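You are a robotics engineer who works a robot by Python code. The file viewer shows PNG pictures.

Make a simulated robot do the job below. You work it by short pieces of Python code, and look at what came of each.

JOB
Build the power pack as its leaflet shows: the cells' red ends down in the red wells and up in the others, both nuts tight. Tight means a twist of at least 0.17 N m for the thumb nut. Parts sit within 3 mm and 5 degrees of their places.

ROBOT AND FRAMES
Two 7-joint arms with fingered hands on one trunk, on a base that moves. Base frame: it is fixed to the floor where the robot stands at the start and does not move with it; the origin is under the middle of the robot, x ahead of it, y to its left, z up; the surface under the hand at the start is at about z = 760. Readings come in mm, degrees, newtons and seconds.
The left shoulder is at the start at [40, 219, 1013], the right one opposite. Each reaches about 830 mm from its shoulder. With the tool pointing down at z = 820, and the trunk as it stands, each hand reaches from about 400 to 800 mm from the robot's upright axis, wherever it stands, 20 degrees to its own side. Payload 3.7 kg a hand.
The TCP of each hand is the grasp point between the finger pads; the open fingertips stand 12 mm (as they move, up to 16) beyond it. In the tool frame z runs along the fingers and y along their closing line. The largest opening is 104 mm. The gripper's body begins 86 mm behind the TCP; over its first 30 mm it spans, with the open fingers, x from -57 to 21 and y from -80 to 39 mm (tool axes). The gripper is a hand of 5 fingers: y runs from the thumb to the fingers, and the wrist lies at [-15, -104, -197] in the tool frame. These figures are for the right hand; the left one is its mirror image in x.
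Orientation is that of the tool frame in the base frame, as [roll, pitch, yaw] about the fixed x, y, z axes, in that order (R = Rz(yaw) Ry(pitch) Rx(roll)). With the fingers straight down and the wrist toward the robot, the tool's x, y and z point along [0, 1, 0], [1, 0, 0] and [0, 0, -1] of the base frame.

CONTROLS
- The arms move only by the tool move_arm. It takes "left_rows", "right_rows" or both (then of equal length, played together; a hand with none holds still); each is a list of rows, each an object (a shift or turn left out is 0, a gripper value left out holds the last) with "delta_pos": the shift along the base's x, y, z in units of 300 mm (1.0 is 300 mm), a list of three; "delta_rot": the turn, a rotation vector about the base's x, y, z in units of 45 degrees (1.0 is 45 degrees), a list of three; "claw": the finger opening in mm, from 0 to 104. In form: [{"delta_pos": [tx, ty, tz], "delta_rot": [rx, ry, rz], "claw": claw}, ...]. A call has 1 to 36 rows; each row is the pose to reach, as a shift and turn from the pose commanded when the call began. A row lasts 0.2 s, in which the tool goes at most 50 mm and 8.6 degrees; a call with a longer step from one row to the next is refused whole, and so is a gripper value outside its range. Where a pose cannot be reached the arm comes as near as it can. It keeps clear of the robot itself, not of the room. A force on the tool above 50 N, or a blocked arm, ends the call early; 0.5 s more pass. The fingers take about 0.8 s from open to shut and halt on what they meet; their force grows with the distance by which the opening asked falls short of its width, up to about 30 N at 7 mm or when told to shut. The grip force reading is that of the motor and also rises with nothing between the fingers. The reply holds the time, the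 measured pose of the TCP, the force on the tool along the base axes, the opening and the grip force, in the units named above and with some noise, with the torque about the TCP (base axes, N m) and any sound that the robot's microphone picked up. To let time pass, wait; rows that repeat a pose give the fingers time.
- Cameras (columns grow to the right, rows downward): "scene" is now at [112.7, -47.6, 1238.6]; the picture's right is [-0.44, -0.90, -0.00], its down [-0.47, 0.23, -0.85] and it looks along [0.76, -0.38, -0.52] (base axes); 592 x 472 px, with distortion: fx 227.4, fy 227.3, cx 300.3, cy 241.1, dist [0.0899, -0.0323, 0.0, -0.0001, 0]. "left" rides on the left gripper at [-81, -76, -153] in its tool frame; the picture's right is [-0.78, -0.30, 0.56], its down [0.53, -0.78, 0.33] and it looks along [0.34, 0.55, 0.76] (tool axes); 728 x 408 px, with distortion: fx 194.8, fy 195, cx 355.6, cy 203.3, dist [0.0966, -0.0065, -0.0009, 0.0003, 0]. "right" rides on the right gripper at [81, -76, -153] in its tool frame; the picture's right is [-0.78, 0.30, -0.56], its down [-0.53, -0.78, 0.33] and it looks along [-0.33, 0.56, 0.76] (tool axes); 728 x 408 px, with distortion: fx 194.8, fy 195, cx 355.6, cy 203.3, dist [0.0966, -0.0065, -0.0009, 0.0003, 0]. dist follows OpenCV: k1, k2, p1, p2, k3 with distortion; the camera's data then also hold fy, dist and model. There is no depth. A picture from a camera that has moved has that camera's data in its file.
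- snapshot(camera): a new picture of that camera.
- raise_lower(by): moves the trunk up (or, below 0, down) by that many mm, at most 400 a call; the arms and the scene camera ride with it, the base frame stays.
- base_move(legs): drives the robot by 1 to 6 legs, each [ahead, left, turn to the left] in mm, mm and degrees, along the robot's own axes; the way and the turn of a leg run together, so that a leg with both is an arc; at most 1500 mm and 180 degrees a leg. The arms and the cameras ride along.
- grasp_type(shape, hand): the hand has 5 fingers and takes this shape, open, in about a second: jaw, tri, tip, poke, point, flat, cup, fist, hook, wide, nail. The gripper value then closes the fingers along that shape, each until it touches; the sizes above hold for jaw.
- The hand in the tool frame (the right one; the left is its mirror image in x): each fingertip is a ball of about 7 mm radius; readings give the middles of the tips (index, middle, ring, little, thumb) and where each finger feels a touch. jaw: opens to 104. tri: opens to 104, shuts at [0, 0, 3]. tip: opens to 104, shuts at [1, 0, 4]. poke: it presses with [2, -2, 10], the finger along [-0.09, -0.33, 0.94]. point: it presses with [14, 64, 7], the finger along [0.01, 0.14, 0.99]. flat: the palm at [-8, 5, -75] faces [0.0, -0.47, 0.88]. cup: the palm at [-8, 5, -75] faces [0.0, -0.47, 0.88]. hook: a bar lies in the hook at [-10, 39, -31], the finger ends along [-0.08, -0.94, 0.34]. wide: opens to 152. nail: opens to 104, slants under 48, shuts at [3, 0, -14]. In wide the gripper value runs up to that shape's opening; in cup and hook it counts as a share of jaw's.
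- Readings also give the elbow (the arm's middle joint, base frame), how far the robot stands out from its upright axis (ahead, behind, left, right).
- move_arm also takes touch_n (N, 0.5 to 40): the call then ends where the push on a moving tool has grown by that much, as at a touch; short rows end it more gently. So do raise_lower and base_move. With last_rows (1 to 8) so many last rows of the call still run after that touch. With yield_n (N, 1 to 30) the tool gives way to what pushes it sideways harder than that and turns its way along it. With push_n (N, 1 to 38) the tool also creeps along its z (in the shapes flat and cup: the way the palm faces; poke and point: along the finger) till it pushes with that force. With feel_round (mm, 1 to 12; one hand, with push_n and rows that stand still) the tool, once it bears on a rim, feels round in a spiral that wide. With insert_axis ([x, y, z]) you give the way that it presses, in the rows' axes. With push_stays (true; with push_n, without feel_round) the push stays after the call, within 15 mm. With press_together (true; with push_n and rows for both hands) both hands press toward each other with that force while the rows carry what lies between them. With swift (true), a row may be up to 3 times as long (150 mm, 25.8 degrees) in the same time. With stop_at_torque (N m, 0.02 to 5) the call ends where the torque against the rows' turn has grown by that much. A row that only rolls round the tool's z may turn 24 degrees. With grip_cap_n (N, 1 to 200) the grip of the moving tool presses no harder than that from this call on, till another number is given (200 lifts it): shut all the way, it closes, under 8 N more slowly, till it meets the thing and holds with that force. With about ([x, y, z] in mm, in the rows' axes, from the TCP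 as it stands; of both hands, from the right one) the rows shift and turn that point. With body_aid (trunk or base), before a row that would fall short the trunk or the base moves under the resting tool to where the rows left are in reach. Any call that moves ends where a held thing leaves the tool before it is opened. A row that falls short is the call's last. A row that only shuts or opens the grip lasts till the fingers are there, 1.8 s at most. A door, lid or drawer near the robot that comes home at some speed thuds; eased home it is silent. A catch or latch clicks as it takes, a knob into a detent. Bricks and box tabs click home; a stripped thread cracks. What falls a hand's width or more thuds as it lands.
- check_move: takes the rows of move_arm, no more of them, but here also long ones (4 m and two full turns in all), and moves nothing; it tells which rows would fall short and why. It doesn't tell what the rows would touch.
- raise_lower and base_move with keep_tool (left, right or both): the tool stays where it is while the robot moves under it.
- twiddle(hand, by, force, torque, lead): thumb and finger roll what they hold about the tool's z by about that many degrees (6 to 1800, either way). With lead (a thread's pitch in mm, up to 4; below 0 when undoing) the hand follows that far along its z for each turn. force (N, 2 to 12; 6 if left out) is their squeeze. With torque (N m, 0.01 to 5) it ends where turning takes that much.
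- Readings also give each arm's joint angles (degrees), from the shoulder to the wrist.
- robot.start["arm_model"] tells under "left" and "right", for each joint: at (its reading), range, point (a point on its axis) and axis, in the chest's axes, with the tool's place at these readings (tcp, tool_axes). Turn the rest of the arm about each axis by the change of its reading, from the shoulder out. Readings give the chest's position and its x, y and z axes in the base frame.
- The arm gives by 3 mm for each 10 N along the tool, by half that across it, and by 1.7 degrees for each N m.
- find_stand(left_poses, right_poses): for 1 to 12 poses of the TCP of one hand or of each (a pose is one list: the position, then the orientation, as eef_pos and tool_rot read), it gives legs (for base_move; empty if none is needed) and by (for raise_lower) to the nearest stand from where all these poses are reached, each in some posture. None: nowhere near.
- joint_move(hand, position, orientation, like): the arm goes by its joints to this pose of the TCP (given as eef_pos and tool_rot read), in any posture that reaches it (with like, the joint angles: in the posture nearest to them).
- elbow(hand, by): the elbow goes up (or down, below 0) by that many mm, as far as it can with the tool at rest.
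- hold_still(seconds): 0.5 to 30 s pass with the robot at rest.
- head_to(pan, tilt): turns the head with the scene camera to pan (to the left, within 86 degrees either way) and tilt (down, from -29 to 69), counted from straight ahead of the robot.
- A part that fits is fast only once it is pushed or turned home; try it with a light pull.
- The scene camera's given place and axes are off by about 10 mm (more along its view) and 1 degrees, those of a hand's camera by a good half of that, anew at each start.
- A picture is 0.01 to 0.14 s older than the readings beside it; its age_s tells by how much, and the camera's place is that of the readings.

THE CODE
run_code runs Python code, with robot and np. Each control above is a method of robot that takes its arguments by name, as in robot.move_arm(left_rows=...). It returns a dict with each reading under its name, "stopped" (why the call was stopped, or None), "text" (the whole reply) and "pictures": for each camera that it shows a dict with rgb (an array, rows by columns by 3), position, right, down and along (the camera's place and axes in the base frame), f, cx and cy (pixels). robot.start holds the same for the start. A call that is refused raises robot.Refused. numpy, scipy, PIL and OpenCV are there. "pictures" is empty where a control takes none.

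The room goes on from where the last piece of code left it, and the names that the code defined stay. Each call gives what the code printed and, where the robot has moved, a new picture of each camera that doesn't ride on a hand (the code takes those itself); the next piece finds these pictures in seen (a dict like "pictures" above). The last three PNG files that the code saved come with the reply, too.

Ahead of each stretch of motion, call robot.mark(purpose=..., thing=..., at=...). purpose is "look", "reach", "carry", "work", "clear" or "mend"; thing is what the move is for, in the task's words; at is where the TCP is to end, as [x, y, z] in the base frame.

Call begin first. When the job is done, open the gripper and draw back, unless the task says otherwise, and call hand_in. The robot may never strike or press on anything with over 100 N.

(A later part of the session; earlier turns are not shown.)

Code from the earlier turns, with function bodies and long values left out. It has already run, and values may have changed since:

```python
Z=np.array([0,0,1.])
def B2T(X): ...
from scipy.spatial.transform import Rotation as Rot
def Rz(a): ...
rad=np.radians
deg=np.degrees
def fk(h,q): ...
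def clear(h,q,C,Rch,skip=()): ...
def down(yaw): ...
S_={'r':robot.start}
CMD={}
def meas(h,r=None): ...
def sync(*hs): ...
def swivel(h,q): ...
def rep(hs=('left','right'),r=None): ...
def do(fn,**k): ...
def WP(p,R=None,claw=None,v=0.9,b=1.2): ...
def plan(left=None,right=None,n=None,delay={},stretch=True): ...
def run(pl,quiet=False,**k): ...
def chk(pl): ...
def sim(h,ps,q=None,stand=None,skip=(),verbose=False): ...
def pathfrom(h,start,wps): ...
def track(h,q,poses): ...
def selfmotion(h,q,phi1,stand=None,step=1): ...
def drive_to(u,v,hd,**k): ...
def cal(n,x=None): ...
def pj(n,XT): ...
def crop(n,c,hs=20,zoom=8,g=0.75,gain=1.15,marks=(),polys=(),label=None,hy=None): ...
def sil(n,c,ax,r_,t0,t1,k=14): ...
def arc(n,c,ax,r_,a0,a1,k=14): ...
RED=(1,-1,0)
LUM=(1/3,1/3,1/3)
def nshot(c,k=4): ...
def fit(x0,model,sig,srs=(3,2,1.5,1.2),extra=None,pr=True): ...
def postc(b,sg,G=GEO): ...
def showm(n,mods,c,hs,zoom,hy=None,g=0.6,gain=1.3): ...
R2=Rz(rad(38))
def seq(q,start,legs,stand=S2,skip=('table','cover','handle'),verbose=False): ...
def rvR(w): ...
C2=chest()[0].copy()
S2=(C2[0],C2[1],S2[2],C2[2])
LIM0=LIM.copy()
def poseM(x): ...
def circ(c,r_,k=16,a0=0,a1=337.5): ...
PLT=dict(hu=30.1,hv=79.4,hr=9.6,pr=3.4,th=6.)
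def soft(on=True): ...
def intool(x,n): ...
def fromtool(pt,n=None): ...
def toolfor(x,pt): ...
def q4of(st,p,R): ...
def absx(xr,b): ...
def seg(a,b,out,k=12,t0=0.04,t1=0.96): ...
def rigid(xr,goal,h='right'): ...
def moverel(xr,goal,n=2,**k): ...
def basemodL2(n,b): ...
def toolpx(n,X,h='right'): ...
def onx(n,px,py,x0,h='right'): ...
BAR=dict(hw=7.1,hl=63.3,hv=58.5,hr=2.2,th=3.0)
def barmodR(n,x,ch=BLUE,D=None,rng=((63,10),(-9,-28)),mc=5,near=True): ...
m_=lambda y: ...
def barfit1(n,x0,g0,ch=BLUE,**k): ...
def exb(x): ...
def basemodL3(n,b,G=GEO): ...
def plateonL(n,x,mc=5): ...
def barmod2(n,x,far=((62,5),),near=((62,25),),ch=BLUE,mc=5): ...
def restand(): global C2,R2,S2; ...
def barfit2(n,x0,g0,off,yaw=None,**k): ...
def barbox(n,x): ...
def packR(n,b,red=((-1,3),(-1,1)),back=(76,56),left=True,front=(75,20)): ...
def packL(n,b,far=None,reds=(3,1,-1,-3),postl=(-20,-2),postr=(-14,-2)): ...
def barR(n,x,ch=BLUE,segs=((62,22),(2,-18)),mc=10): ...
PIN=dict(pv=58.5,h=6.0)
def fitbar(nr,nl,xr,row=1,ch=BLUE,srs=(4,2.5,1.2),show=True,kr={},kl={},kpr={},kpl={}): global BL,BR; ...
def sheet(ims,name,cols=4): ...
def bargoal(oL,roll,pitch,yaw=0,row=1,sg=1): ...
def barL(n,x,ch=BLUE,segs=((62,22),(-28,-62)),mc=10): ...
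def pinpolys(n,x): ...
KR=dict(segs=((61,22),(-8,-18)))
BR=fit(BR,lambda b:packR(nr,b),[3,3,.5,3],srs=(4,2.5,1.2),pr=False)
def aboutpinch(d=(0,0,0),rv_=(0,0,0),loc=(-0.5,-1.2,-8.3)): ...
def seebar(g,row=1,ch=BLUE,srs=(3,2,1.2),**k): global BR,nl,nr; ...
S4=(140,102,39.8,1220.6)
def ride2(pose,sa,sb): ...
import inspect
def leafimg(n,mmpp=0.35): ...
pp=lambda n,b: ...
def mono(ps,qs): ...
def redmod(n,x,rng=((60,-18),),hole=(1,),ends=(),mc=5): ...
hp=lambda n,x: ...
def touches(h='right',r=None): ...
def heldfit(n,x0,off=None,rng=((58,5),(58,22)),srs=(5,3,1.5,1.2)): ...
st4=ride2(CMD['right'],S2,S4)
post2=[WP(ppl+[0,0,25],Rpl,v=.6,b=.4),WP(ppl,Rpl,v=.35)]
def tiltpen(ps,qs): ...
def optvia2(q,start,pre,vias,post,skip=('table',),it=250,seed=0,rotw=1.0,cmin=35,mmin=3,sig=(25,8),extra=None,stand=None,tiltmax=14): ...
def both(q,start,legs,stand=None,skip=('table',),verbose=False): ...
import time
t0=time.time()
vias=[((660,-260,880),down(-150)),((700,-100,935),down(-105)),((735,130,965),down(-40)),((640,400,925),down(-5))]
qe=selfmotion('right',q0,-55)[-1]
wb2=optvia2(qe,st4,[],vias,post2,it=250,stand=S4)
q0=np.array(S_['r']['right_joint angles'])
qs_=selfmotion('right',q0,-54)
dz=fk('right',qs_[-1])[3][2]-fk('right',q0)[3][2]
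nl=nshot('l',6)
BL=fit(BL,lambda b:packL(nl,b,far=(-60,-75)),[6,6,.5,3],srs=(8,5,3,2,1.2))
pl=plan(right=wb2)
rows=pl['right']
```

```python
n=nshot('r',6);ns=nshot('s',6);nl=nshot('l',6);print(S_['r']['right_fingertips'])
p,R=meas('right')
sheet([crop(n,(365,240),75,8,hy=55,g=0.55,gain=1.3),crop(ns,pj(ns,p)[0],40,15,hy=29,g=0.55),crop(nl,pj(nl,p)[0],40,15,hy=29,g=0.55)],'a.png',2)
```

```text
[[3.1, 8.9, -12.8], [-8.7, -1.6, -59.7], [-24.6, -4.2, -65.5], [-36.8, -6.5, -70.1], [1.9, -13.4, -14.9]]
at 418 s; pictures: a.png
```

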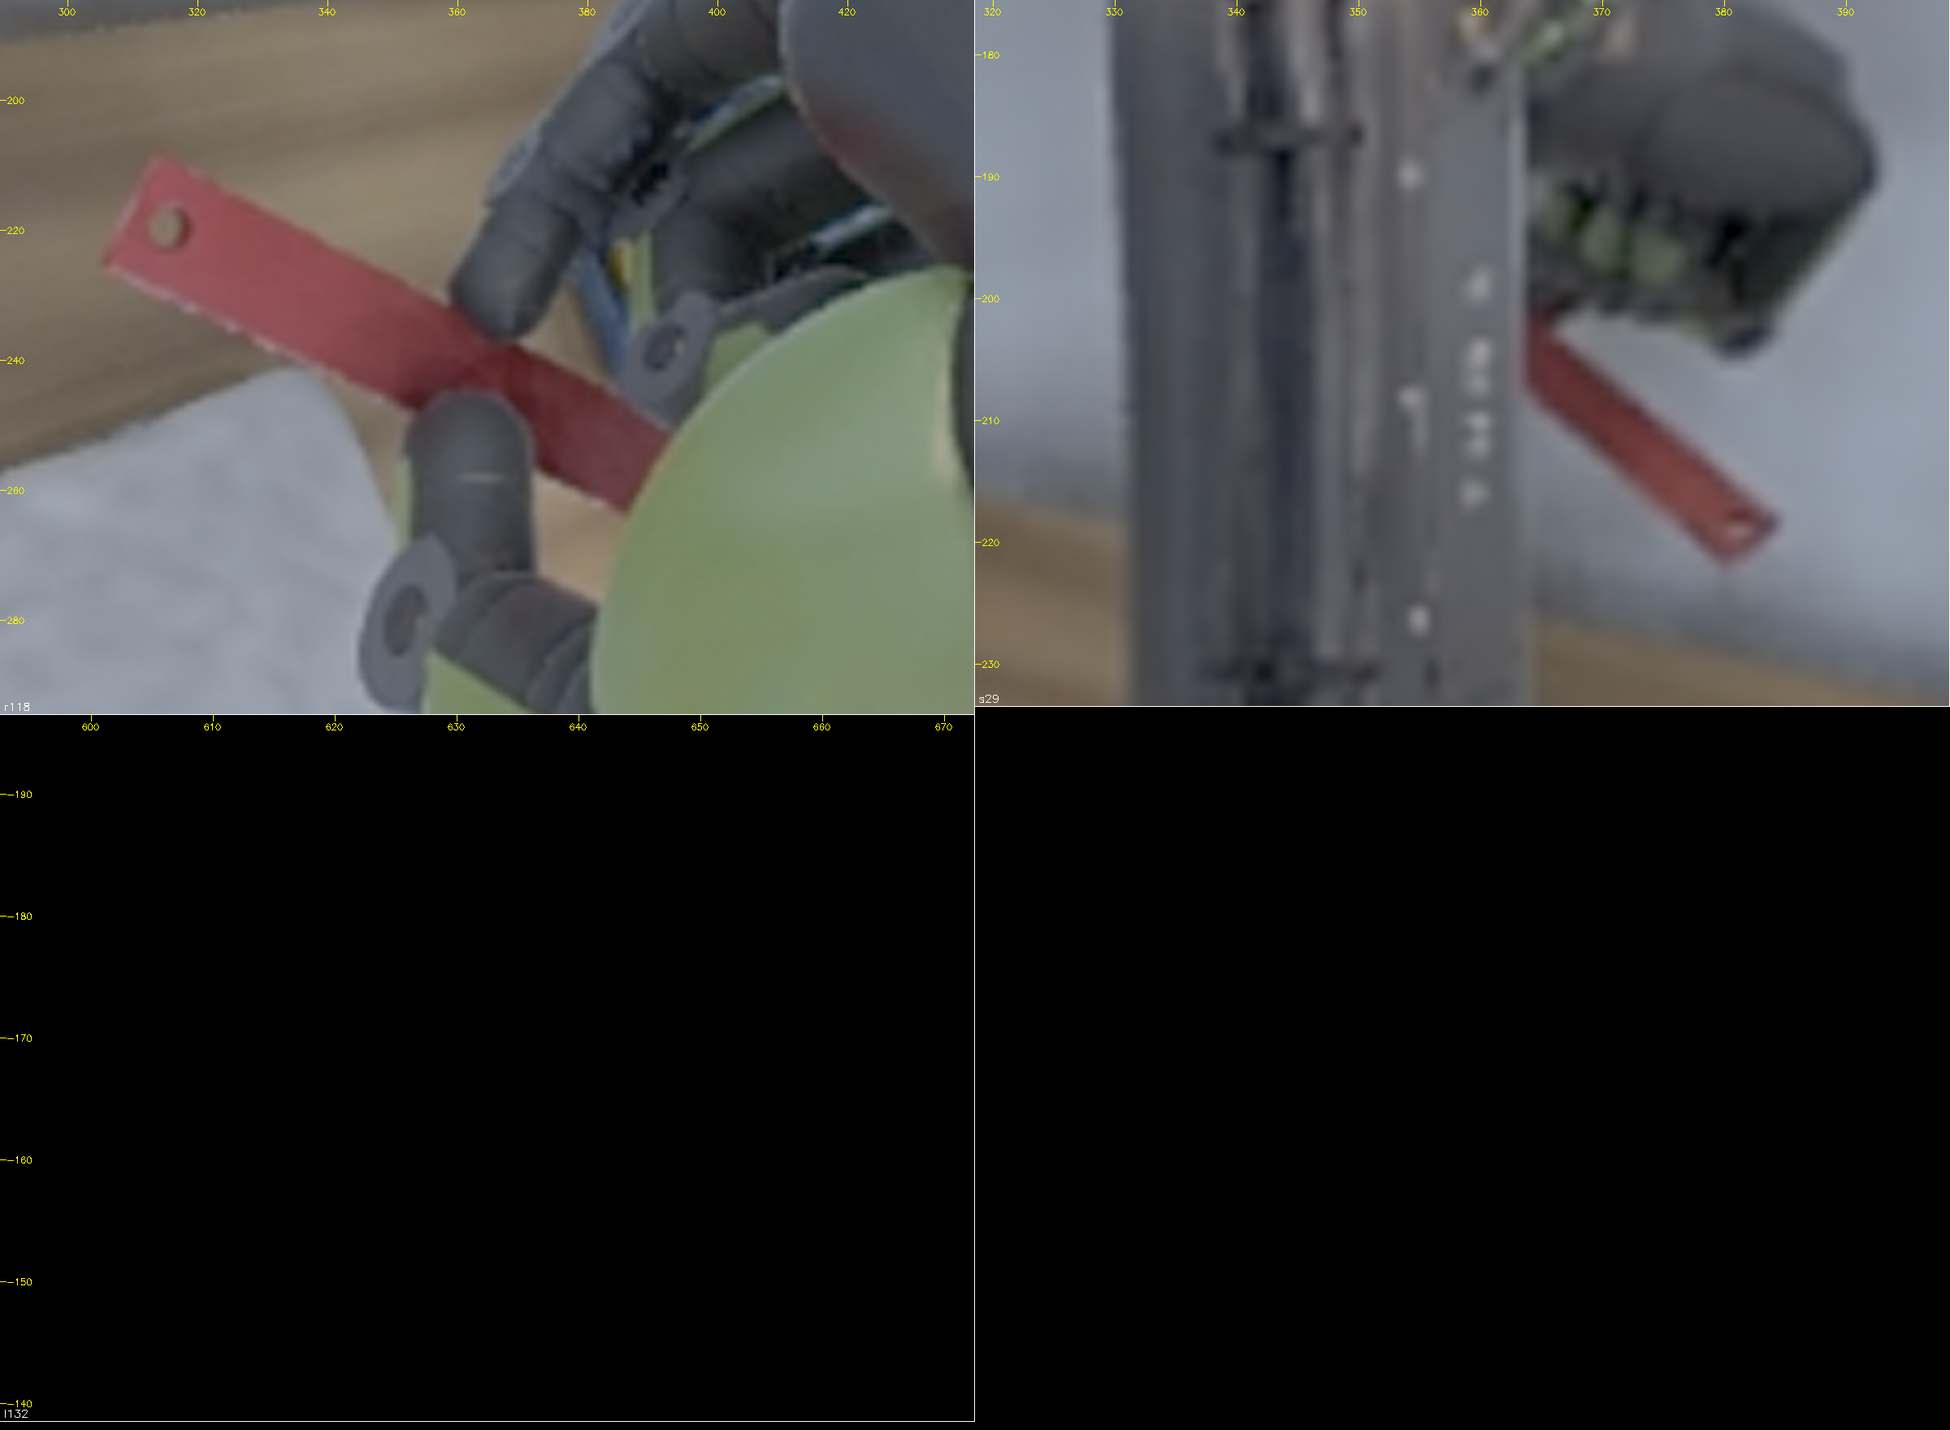

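```python
p,R=meas('right');yw=deg(np.arctan2(R[1,1],R[0,1]));print(yw)
def redmod2(n,x,rng,hole=(1,),ends=(1,),mc=5):
    c,Rq=poseM(x);T=lambda X:c+X@Rq.T;o=[];hw=BAR['hw'];cam=Rq.T@(B2T(cal(n)['position'])-c)
    def add(s,ch_,pol,mc_): o.append((n,T(s[0]),T(s[1]),ch_,pol,mc_))
    for sgn,rr in zip((1,-1),rng):
        near=(cam[0]*sgn>hw)
        for a,b in rr: add(seg([sgn*hw,a,-BAR['th']*near],[sgn*hw,b,-BAR['th']*near],[sgn,0,0],14),RED,1,mc)
    for s in hole: add(circ([0,s*BAR['hv'],0],BAR['hr'],10,0,324),RED,-1,mc)
    for s in ends: z=-BAR['th']*(cam[1]*s>BAR['hl']);add(seg([hw,s*BAR['hl'],z],[-hw,s*BAR['hl'],z],[0,s,0],7,.12,.88),RED,1,mc)
    return o
# start from hand-picked points
from scipy.optimize import least_squares
pts=[([0,57.6,0],(316,219.7)),([7,62,0],(314.5,208.5)),([-7,62,0],(305.8,225)),]
def res(x):
    c,Rq=poseM(x);e=[(pj('r118',c+Rq@np.array(a))[0]-b) for a,b in pts]
    g=Rq.T@(p+R@[1,-1.6,-9]-c);l=pj('r118',c+np.array([[7,0,0],[7,-40,0]])@Rq.T);d=l[1]-l[0];d/=np.linalg.norm(d)
    e2=(np.array([392,251.5])-l[0]);return np.r_[np.concatenate(e),g[0]/1.5,(g[2]+1.8)/1.5,(g[1]-11)/2,e2[0]*d[1]-e2[1]*d[0],(x[5]+20)/20]
x0=least_squares(res,np.r_[p+R@[-9,-1,-10],yw,0,-20]).x;print(x0,np.round(res(x0),1))
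sh=np.zeros(2)
xh=fit(x0,lambda x:redmod2('r118',x,(((58,22),(0,-15)),((58,24),(4,-12)))),[3,3,3,5,8,12],srs=(3,2,1.2))
PT=intool(xh,'r118');print(PT[0],Rot.from_matrix(down(0)@PT[1]).as_euler('xyz',degrees=True))
sheet([crop('r118',(350,240),60,10,hy=45,g=0.55,polys=barbox('r118',xh)),crop('s29',(365,205),30,15,hy=25,g=0.55,polys=barbox('s29',xh))],'a.png',1)
```

```text
-43.29930186688148
[729.  122.2 985.7 -40.1   1.2 -16. ] [-0.4 -0.3  0.3 -0.2  0.   0.3  0.5  0.1  0.2 -0.2  0.2]
fit [729.68, 120.82, 985.09, -39.25, -1.13, -20.02] sd [0.75, 0.95, 2.1, 0.39, 2.47, 3.77] n 59/73 med 0.09
[-11.   -0.7  -9.6] [ -1.4 -20.2   4.1]
at 418 s; pictures: a.png
```

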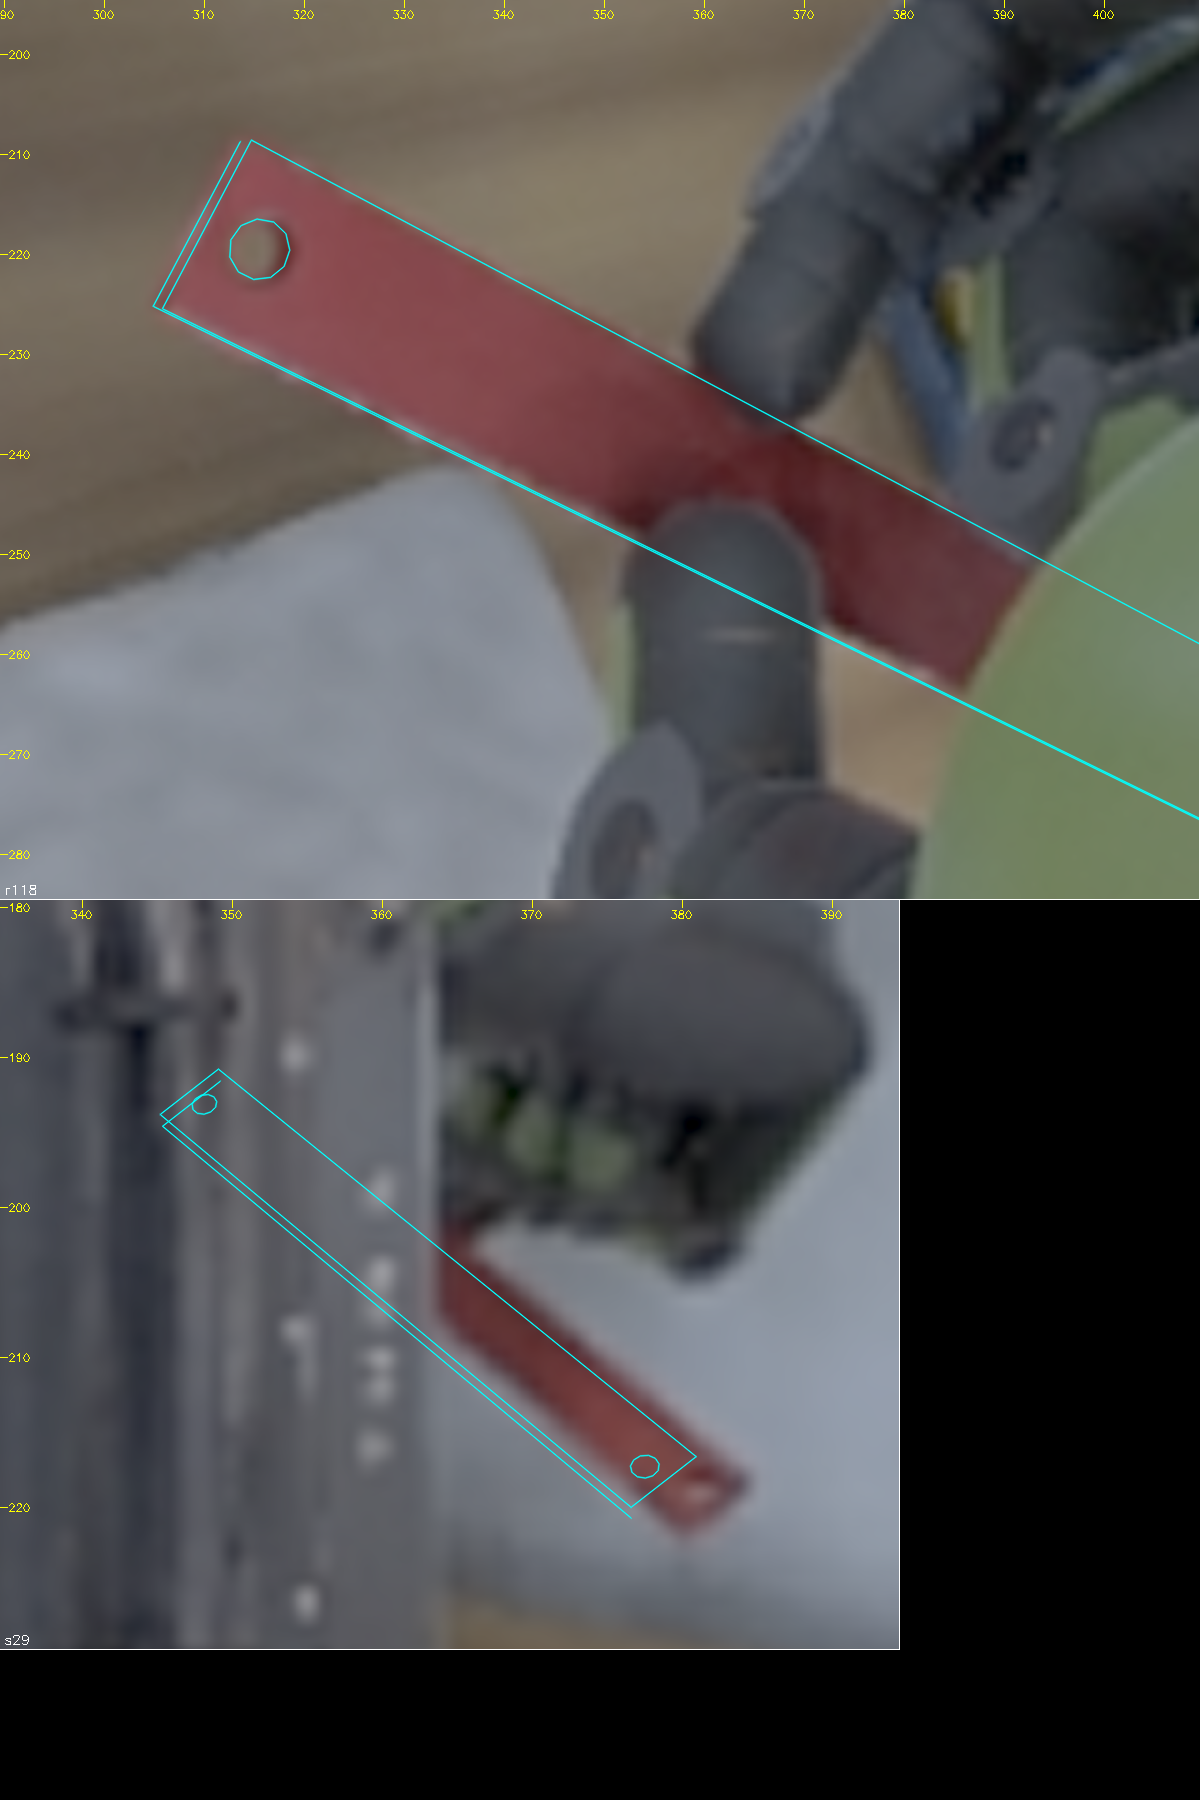

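```python
restand();q0=np.array(S_['r']['right_joint angles'])
for res_ in (-10,-6,-2):
    g=bargoal([0,0,8],0,res_,0,row=-1);pt,Rt=toolfor(absx(g,[636.5,481.5,-0.8,0]),PT);print(res_,pt,q4of(S2,pt,Rt))
    w=[WP((668,380,925),Rz(rad(-4))@Rt),WP(pt+[0,-2,25],Rt,v=.6,b=.4),WP(pt,Rt,v=.35)]
    both(q0,CMD['right'],[('on',w)])
```

```text
-10 [620.9 492.9 843.6] (np.float64(32.77499937994601), np.float64(596.5428020310044))
on       sim right 13 rows: clr 30 bin5 @0 lim 1@0 err 0.1 dq 10 end [55, -22, -14, 33, -26, -81, 72] phi -1
on       sim right 13 rows: clr 32 pack15 @12 lim 0@0 err 0.2 dq 10 end [59, -15, -39, 33, -1, -83, 80] phi 27
-6 [620.5 492.9 843.6] (np.float64(28.513343011339572), np.float64(601.09307134503))
on       sim right 13 rows: clr 31 bin5 @0 lim 0@0 err 0.1 dq 10 end [58, -22, -10, 29, -24, -81, 70] phi -2
on       sim right 13 rows: clr 31 pack15 @12 lim 0@4 err 1.1 dq 10 end [61, -15, -39, 29, 4, -82, 78] phi 28
-2 [620.1 492.9 843.7] (np.float64(22.103995612511714), np.float64(606.3721497456222))
on       sim right 13 rows: clr 31 pack15 @12 lim 0@0 err 0.1 dq 12 end [62, -22, -5, 22, -23, -79, 69] phi -6
on       sim right 13 rows: clr 31 pack15 @12 lim 0@3 err 2.1 dq 13 end [65, -16, -41, 22, 13, -80, 76] phi 32
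at 418 s; pictures: none, as the robot has not moved
```

```python
g=bargoal([0,0,8],0,-7,0,row=-1);pt,Rt=toolfor(absx(g,[636.5,481.5,-0.8,0]),PT)
w=[WP((668,380,925),Rz(rad(-4))@Rt),WP(pt+[0,-2,25],Rt,v=.6,b=.4),WP(pt,Rt,v=.35)]
pl=plan(right=w);chk(pl);r=run(pl);print(touches())
nr=nshot('r',6);nl=nshot('l',6);xa=fromtool(PT);print(xa)
pp=lambda n,b:pinpolys(n,[b[0],b[1],835.5+b[3],b[2],0,0])
sheet([crop(nr,pj(nr,[630,520,840])[0],75,9,hy=50,g=0.55,polys=barbox(nr,xa)+pp(nr,BR)),crop(nl,pj(nl,[628,475,846])[0],80,8,hy=62,g=0.55,polys=barbox(nl,xa)+pp(nl,BL))],'a.png',1)
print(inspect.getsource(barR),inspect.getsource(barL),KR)
```

```text
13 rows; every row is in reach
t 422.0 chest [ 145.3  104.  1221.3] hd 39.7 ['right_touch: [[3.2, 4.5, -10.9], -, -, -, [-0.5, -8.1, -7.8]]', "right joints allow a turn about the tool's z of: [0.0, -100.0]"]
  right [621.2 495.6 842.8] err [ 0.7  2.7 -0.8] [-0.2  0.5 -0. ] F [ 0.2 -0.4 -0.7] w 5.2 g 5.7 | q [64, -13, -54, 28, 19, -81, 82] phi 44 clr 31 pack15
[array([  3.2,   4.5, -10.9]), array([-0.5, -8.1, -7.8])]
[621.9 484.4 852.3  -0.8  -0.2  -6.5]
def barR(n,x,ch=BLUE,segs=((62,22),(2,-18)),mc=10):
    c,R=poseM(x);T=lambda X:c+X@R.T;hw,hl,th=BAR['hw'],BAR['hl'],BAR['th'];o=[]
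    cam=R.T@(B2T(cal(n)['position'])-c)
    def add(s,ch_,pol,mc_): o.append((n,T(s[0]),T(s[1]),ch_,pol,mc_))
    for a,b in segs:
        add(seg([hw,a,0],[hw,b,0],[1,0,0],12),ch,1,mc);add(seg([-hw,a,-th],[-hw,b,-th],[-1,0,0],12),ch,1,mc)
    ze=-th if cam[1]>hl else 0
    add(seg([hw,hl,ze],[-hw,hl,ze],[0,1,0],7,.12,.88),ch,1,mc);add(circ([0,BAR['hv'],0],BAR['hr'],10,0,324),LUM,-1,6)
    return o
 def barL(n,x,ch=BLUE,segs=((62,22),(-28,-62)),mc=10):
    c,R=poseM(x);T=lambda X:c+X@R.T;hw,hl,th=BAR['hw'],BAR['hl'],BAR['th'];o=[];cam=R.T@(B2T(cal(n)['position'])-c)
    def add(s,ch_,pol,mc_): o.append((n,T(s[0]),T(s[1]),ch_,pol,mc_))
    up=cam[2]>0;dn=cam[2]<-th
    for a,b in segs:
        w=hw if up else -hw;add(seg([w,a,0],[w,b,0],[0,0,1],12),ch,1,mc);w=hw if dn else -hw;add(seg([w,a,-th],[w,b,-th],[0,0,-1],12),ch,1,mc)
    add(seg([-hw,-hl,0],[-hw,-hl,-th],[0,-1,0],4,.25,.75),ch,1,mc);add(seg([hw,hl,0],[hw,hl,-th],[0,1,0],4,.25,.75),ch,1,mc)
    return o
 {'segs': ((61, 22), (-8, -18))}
at 422 s; pictures: scene, a.png
```

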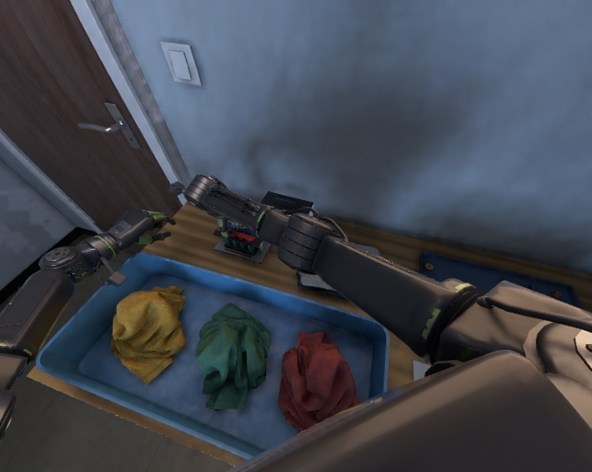

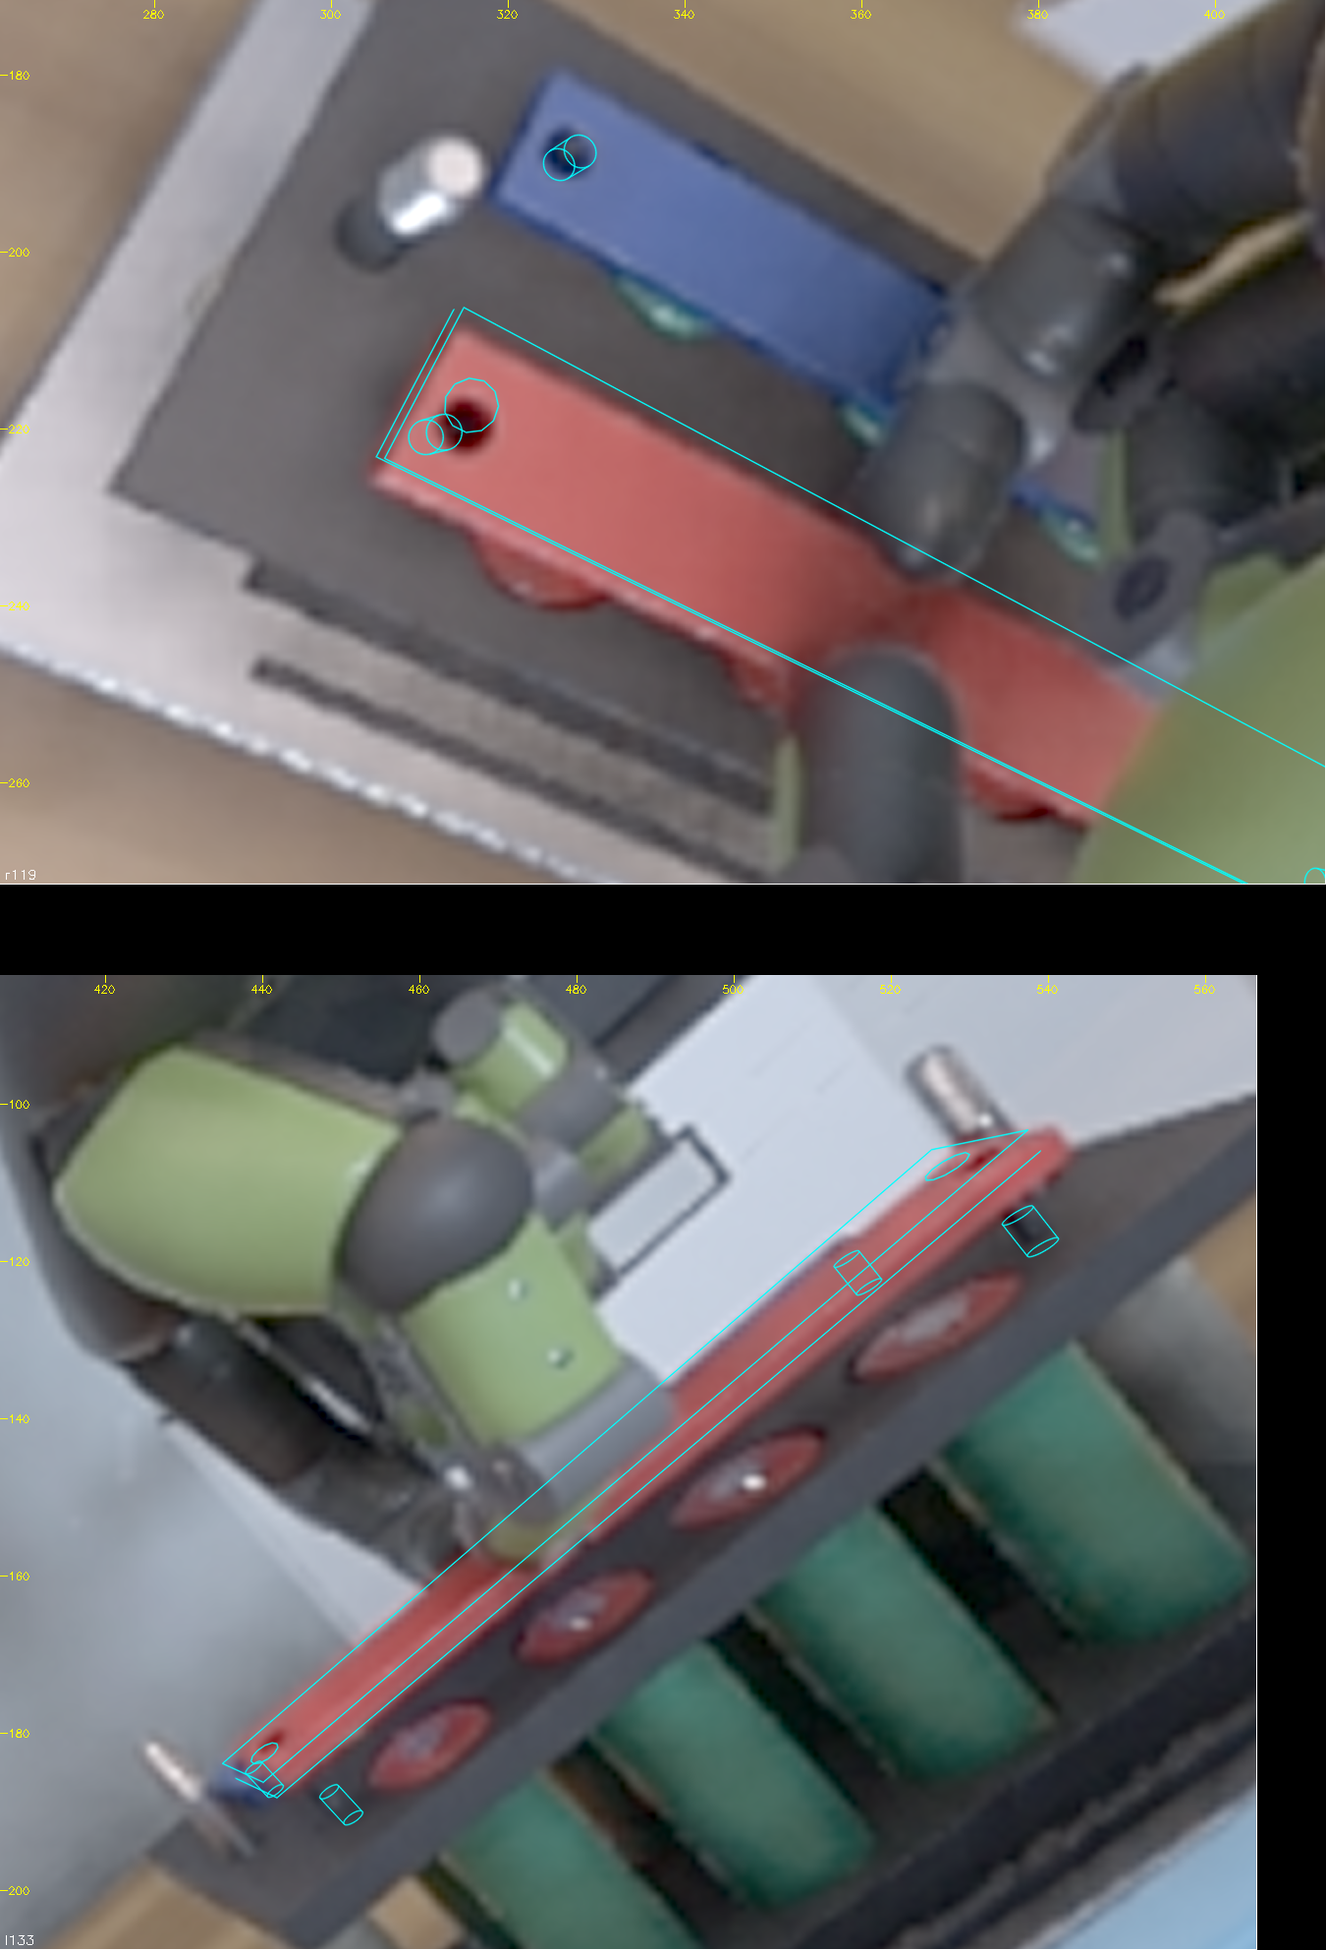

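```python
def packR2(n,b,back=(77,50),front=(77,62),left=True):
    c,R=poseM([b[0],b[1],835.5+b[3],b[2],0,0]);T=lambda X:c+X@R.T;hu,hv=PLT['hu'],PLT['hv'];o=[]
    def add(s,ch,pol,mc): o.append((n,T(s[0]),T(s[1]),ch,pol,mc))
    if left: add(seg([hu,hv,0],[-hu,hv,0],[0,1,0],16),LUM,-1,6)
    if back: add(seg([hu,back[0],0],[hu,back[1],0],[1,0,0],8),LUM,-1,6)
    if front: add(seg([-hu,front[0],0],[-hu,front[1],0],[-1,0,0],8),LUM,-1,6)
    pc=postc(b,1);o.append((n,*arc(n,pc-Z*0.4,Z,2.45,110,250,6),LUM,1,15))
    o+=[(n,X,Xo,LUM,1,15) for X,Xo in sil(n,pc,Z,2.7,-12,-2,6)]
    return o
def seered(g,show=True,kl=dict(segs=((60,22),(-15,-60))),srs=(3,2,1.2),new=True):
    global nr,nl,BR,BL
    if new: nr=nshot('r',6);nl=nshot('l',6)
    BR=fit(BR,lambda b:packR2(nr,b),[3,3,.4,3],srs=(4,2.5,1.2),pr=False)
    m=lambda y:redmod2(nr,absx(y[:6],y[6:10]),(((60,22),(2,-12)),((60,50),(34,24))))+packR2(nr,y[6:10])+barL(nl,absx(y[:6],y[10:14]),RED,**kl)+packL(nl,y[10:14],reds=(),postr=None)
    y=fit(np.r_[g,BR,BL],m,[4,4,4,4,5,8]+[3,3,.5,3]+[.5,.5,.1,.5],srs=srs,pr=False,extra=lambda y:[(y[8]-y[12])/0.3])
    BR=y[6:10];BL=y[10:14];c,R=poseM(y[:6]);o={sg:c+R@[0,BAR['hv']*sg,-BAR['th']]-[-14.9,PIN['pv']*sg,835.5+PIN['h']] for sg in (1,-1)}
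    print('rel',y[:6].round(2).tolist(),'BR',BR.round(1),'BL',BL.round(1));print(' hole-pin L',o[1].round(2).tolist(),'R',o[-1].round(2).tolist())
    if show:
        M=m(y);sheet([crop(nr,pj(nr,[630,520,840])[0],75,9,hy=50,g=0.55,polys=[pj(nr,q[1]) for q in M if q[0]==nr]+pp(nr,BR)),crop(nl,pj(nl,[628,475,846])[0],75,9,hy=55,g=0.55,polys=[pj(nl,q[1]) for q in M if q[0]==nl]+pp(nl,BL))],'a.png',1)
    return y[:6],o
xr,o=seered(g+[-1,0,0,0,0,0],new=False,srs=(4,3,2,1.2))
```

```text
rel [-15.44, 0.29, 850.79, -0.34, 1.38, -9.57] BR [635.6 483.8  -0.4   1.3] BL [638.  481.   -0.6  -0.2]
 hole-pin L [0.18, 0.36, 7.11] R [-0.05, 0.39, 4.38]
at 422 s; pictures: a.png
```

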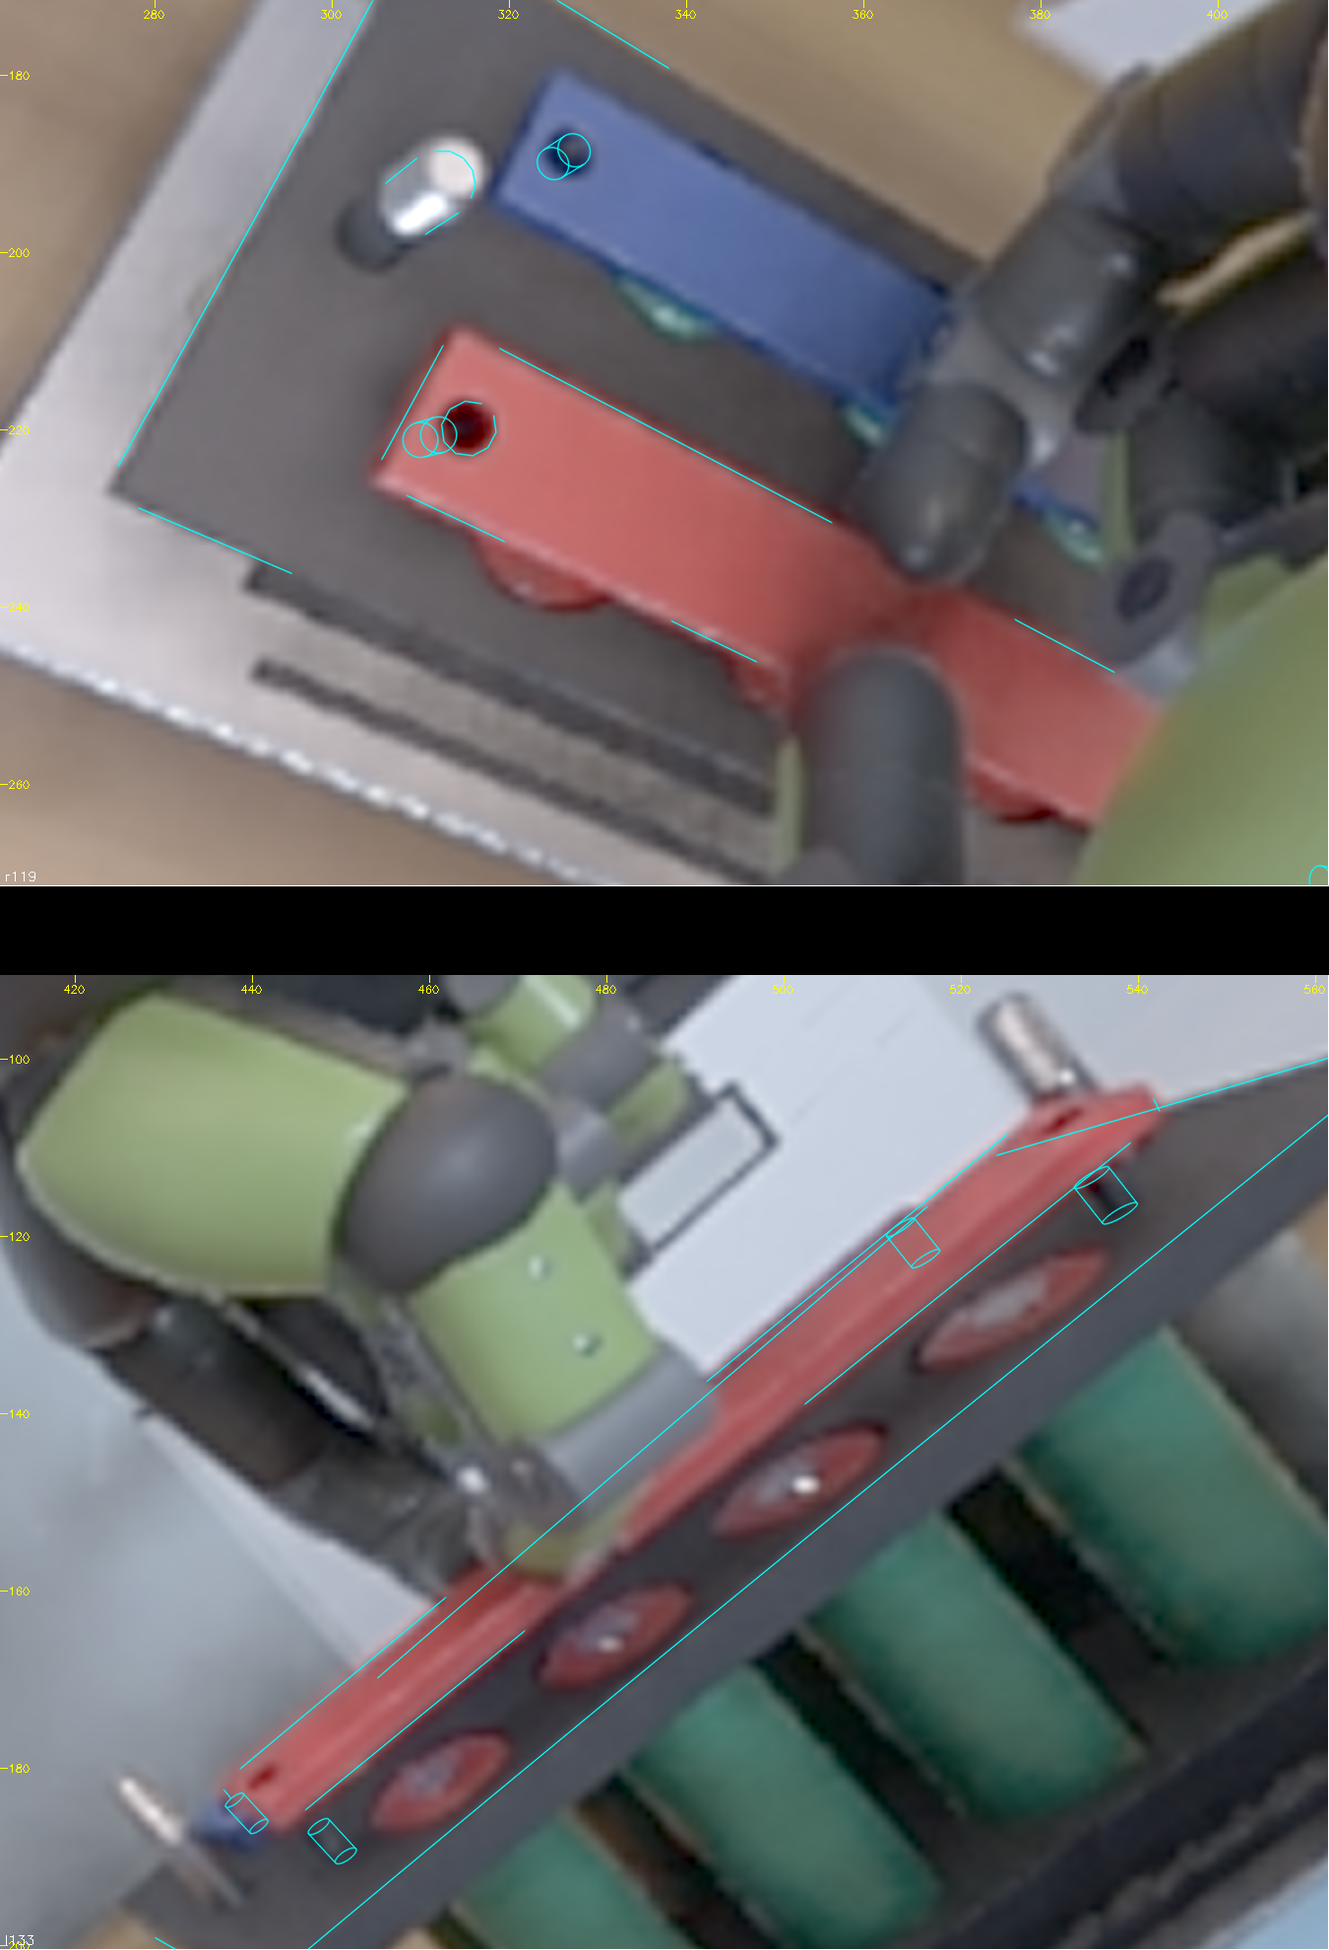

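```python
def packL2(n,b,reds=(3,1,-1,-3),endr=(-12,-30)):
    c,R=poseM([b[0],b[1],835.5+b[3],b[2],0,0]);T=lambda X:c+X@R.T;hu,hv,th=PLT['hu'],PLT['hv'],8.;o=[]
    def add(s,ch,pol,mc): o.append((n,T(s[0]),T(s[1]),ch,pol,mc))
    add(seg([-hu,hv,0],[-hu,-hv,0],[0,0,1],30),LUM,-1,2.5)
    add(seg([endr[0],-hv,0],[endr[1],-hv,0],[0,-1,1],10),LUM,-1,8)
    add(seg([hu,hv,-th],[-hu,hv,-th],[0,1,-1],10),LUM,-1,8)
    add(seg([-hu,-hv,0],[-hu,-hv,-th],[0,-1,0],5,.2,.8),LUM,-1,6)
    for k in reds: add(circ([-14.9,14.*k,0],9.0,16),RED,1,15)
    return o
def barL2(n,x,segs=((60,22),(-15,-60))):
    c,R=poseM(x);T=lambda X:c+X@R.T;hw,hl,th=BAR['hw'],BAR['hl'],BAR['th'];o=[]
    def add(s,ch_,pol,mc_): o.append((n,T(s[0]),T(s[1]),ch_,pol,mc_))
    for a,b in segs: add(seg([hw,a,0],[hw,b,0],[0,0,1],12),RED,1,10);add(seg([-hw,a,-th],[-hw,b,-th],[0,0,-1],12),RED,1,10)
    add(seg([-hw,-hl,0],[-hw,-hl,-th],[0,-1,0],4,.25,.75),RED,1,10);add(seg([hw,-hl,0],[-hw,-hl,0],[0,-1,1],8,.15,.85),RED,1,10);add(seg([hw,hl,-th],[-hw,hl,-th],[0,1,-1],8,.15,.85),RED,1,10)
    return o
print(fit([637.3,481,-.6,-1.5],lambda b:packL2('l131',b),[2,2,.3,2],srs=(3,2,1.2)))
BL=fit([637.3,481,-.6,-1.5],lambda b:packL2(nl,b),[2,2,.3,2],srs=(3,2,1.2))
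def seered(g,show=True,srs=(3,2,1.2),new=True,reds=(3,1,-1,-3),segs=((60,22),(-15,-60))):
    global nr,nl,BR,BL
    if new: nr=nshot('r',6);nl=nshot('l',6)
    BR=fit(BR,lambda b:packR2(nr,b),[3,3,.4,3],srs=(4,2.5,1.2),pr=False)
    m=lambda y:redmod2(nr,absx(y[:6],y[6:10]),(((60,22),(2,-12)),((60,50),(34,24))))+packR2(nr,y[6:10])+barL2(nl,absx(y[:6],y[10:14]),segs)+packL2(nl,y[10:14],reds=reds)
    y=fit(np.r_[g,BR,BL],m,[4,4,4,4,5,8]+[3,3,.5,3]+[.7,.7,.1,.7],srs=srs,pr=False,extra=lambda y:[(y[8]-y[12])/0.3])
    BR=y[6:10];BL=y[10:14];c,R=poseM(y[:6]);o={sg:c+R@[0,BAR['hv']*sg,-BAR['th']]-[-14.9,PIN['pv']*sg,835.5+PIN['h']] for sg in (1,-1)}
    print('rel',y[:6].round(2).tolist(),'BR',BR.round(1),'BL',BL.round(1));print(' hole-pin L',o[1].round(2).tolist(),'R',o[-1].round(2).tolist())
    if show:
        M=m(y);sheet([crop(nr,pj(nr,[630,520,840])[0],75,9,hy=50,g=0.55,polys=[pj(nr,q[1]) for q in M if q[0]==nr]+pp(nr,BR)),crop(nl,pj(nl,[628,475,846])[0],75,9,hy=55,g=0.55,polys=[pj(nl,q[1]) for q in M if q[0]==nl]+pp(nl,BL)+barbox(nl,absx(y[:6],BL))[2:])],'a.png',1)
    return y[:6],o
xr,o=seered(xr,new=False,srs=(3,2,1.2))
```

```text
fit [637.89, 480.92, -0.41, -1.83] sd [0.42, 0.26, 0.18, 0.21] n 115/119 med 0.17
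[637.9 480.9  -0.4  -1.8]
fit [638.14, 480.79, -0.4, -0.6] sd [0.44, 0.28, 0.23, 0.24] n 71/119 med 0.17
rel [-15.74, 0.38, 851.24, -0.55, 1.21, -9.68] BR [635.8 483.8  -0.3   1.2] BL [637.9 480.9  -0.4  -0.5]
 hole-pin L [0.12, 0.43, 7.39] R [-0.58, 0.46, 4.99]
at 422 s; pictures: a.png
```

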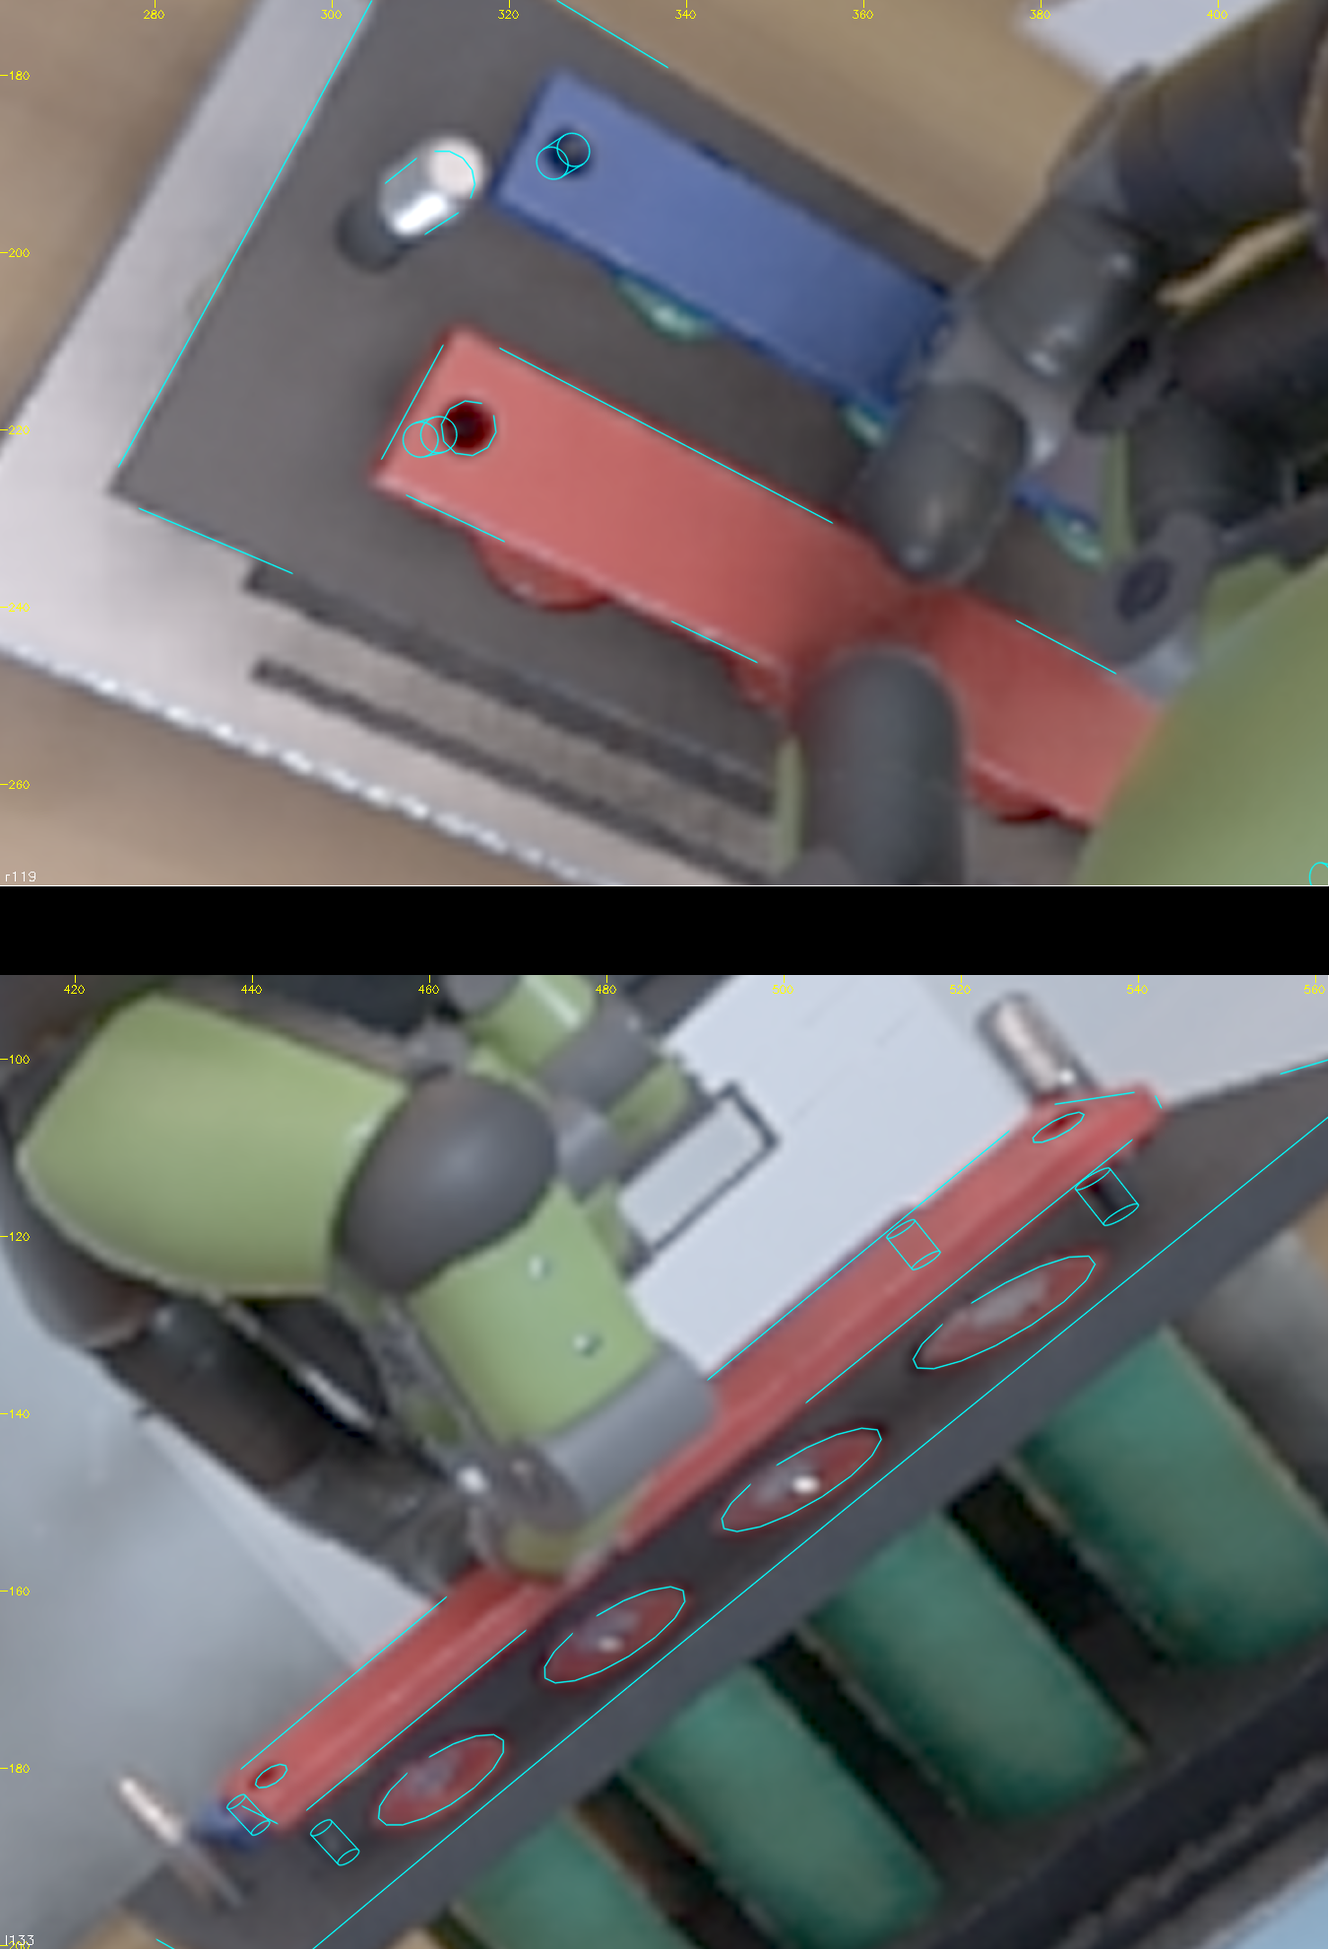

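```python
g=bargoal([0.3,0,2.0],-1.5,-8,0,row=-1);moverel(xr,g,2,touch_n=2.5);print(touches())
xr,o=seered(g,reds=(3,1,-1,-3))
```

```text
STOPPED: stopped in row 2 (right hand): the force on the tool changed by as much as was asked; the commanded pose now lies on the row's line, as far along as the tool got
t 425.5 chest [ 144.   104.3 1218.9] hd 39.7 ['right_touch: [[3.4, 5.5, -11.7], -, -, -, [2.4, -9.1, -7.1]]', "right joints allow a turn about the tool's z of: [0.0, 0.0]", "stopped in row 2 (right hand): the force on the tool changed by as much as was asked; the commanded pose now lies on the row's line, as far along as the tool got"]
  right [620.2 494.  839.9] err [0. 0. 0.] [0. 0. 0.] F [-0.3 -0.1  0.7] w 5.3 g 5.5 | q [74, -23, -82, 2, 52, -71, 76] phi -105 clr 30 pack15
[array([  3.4,   5.5, -11.7]), array([ 2.4, -9.1, -7.1])]
rel [-15.21, 0.24, 850.75, 0.64, -0.68, -10.05] BR [636.1 483.   -0.4   2.2] BL [637.6 481.2  -0.4  -0.5]
 hole-pin L [-0.21, 0.2, 5.04] R [0.84, 0.21, 6.38]
at 426 s; pictures: scene, a.png
```

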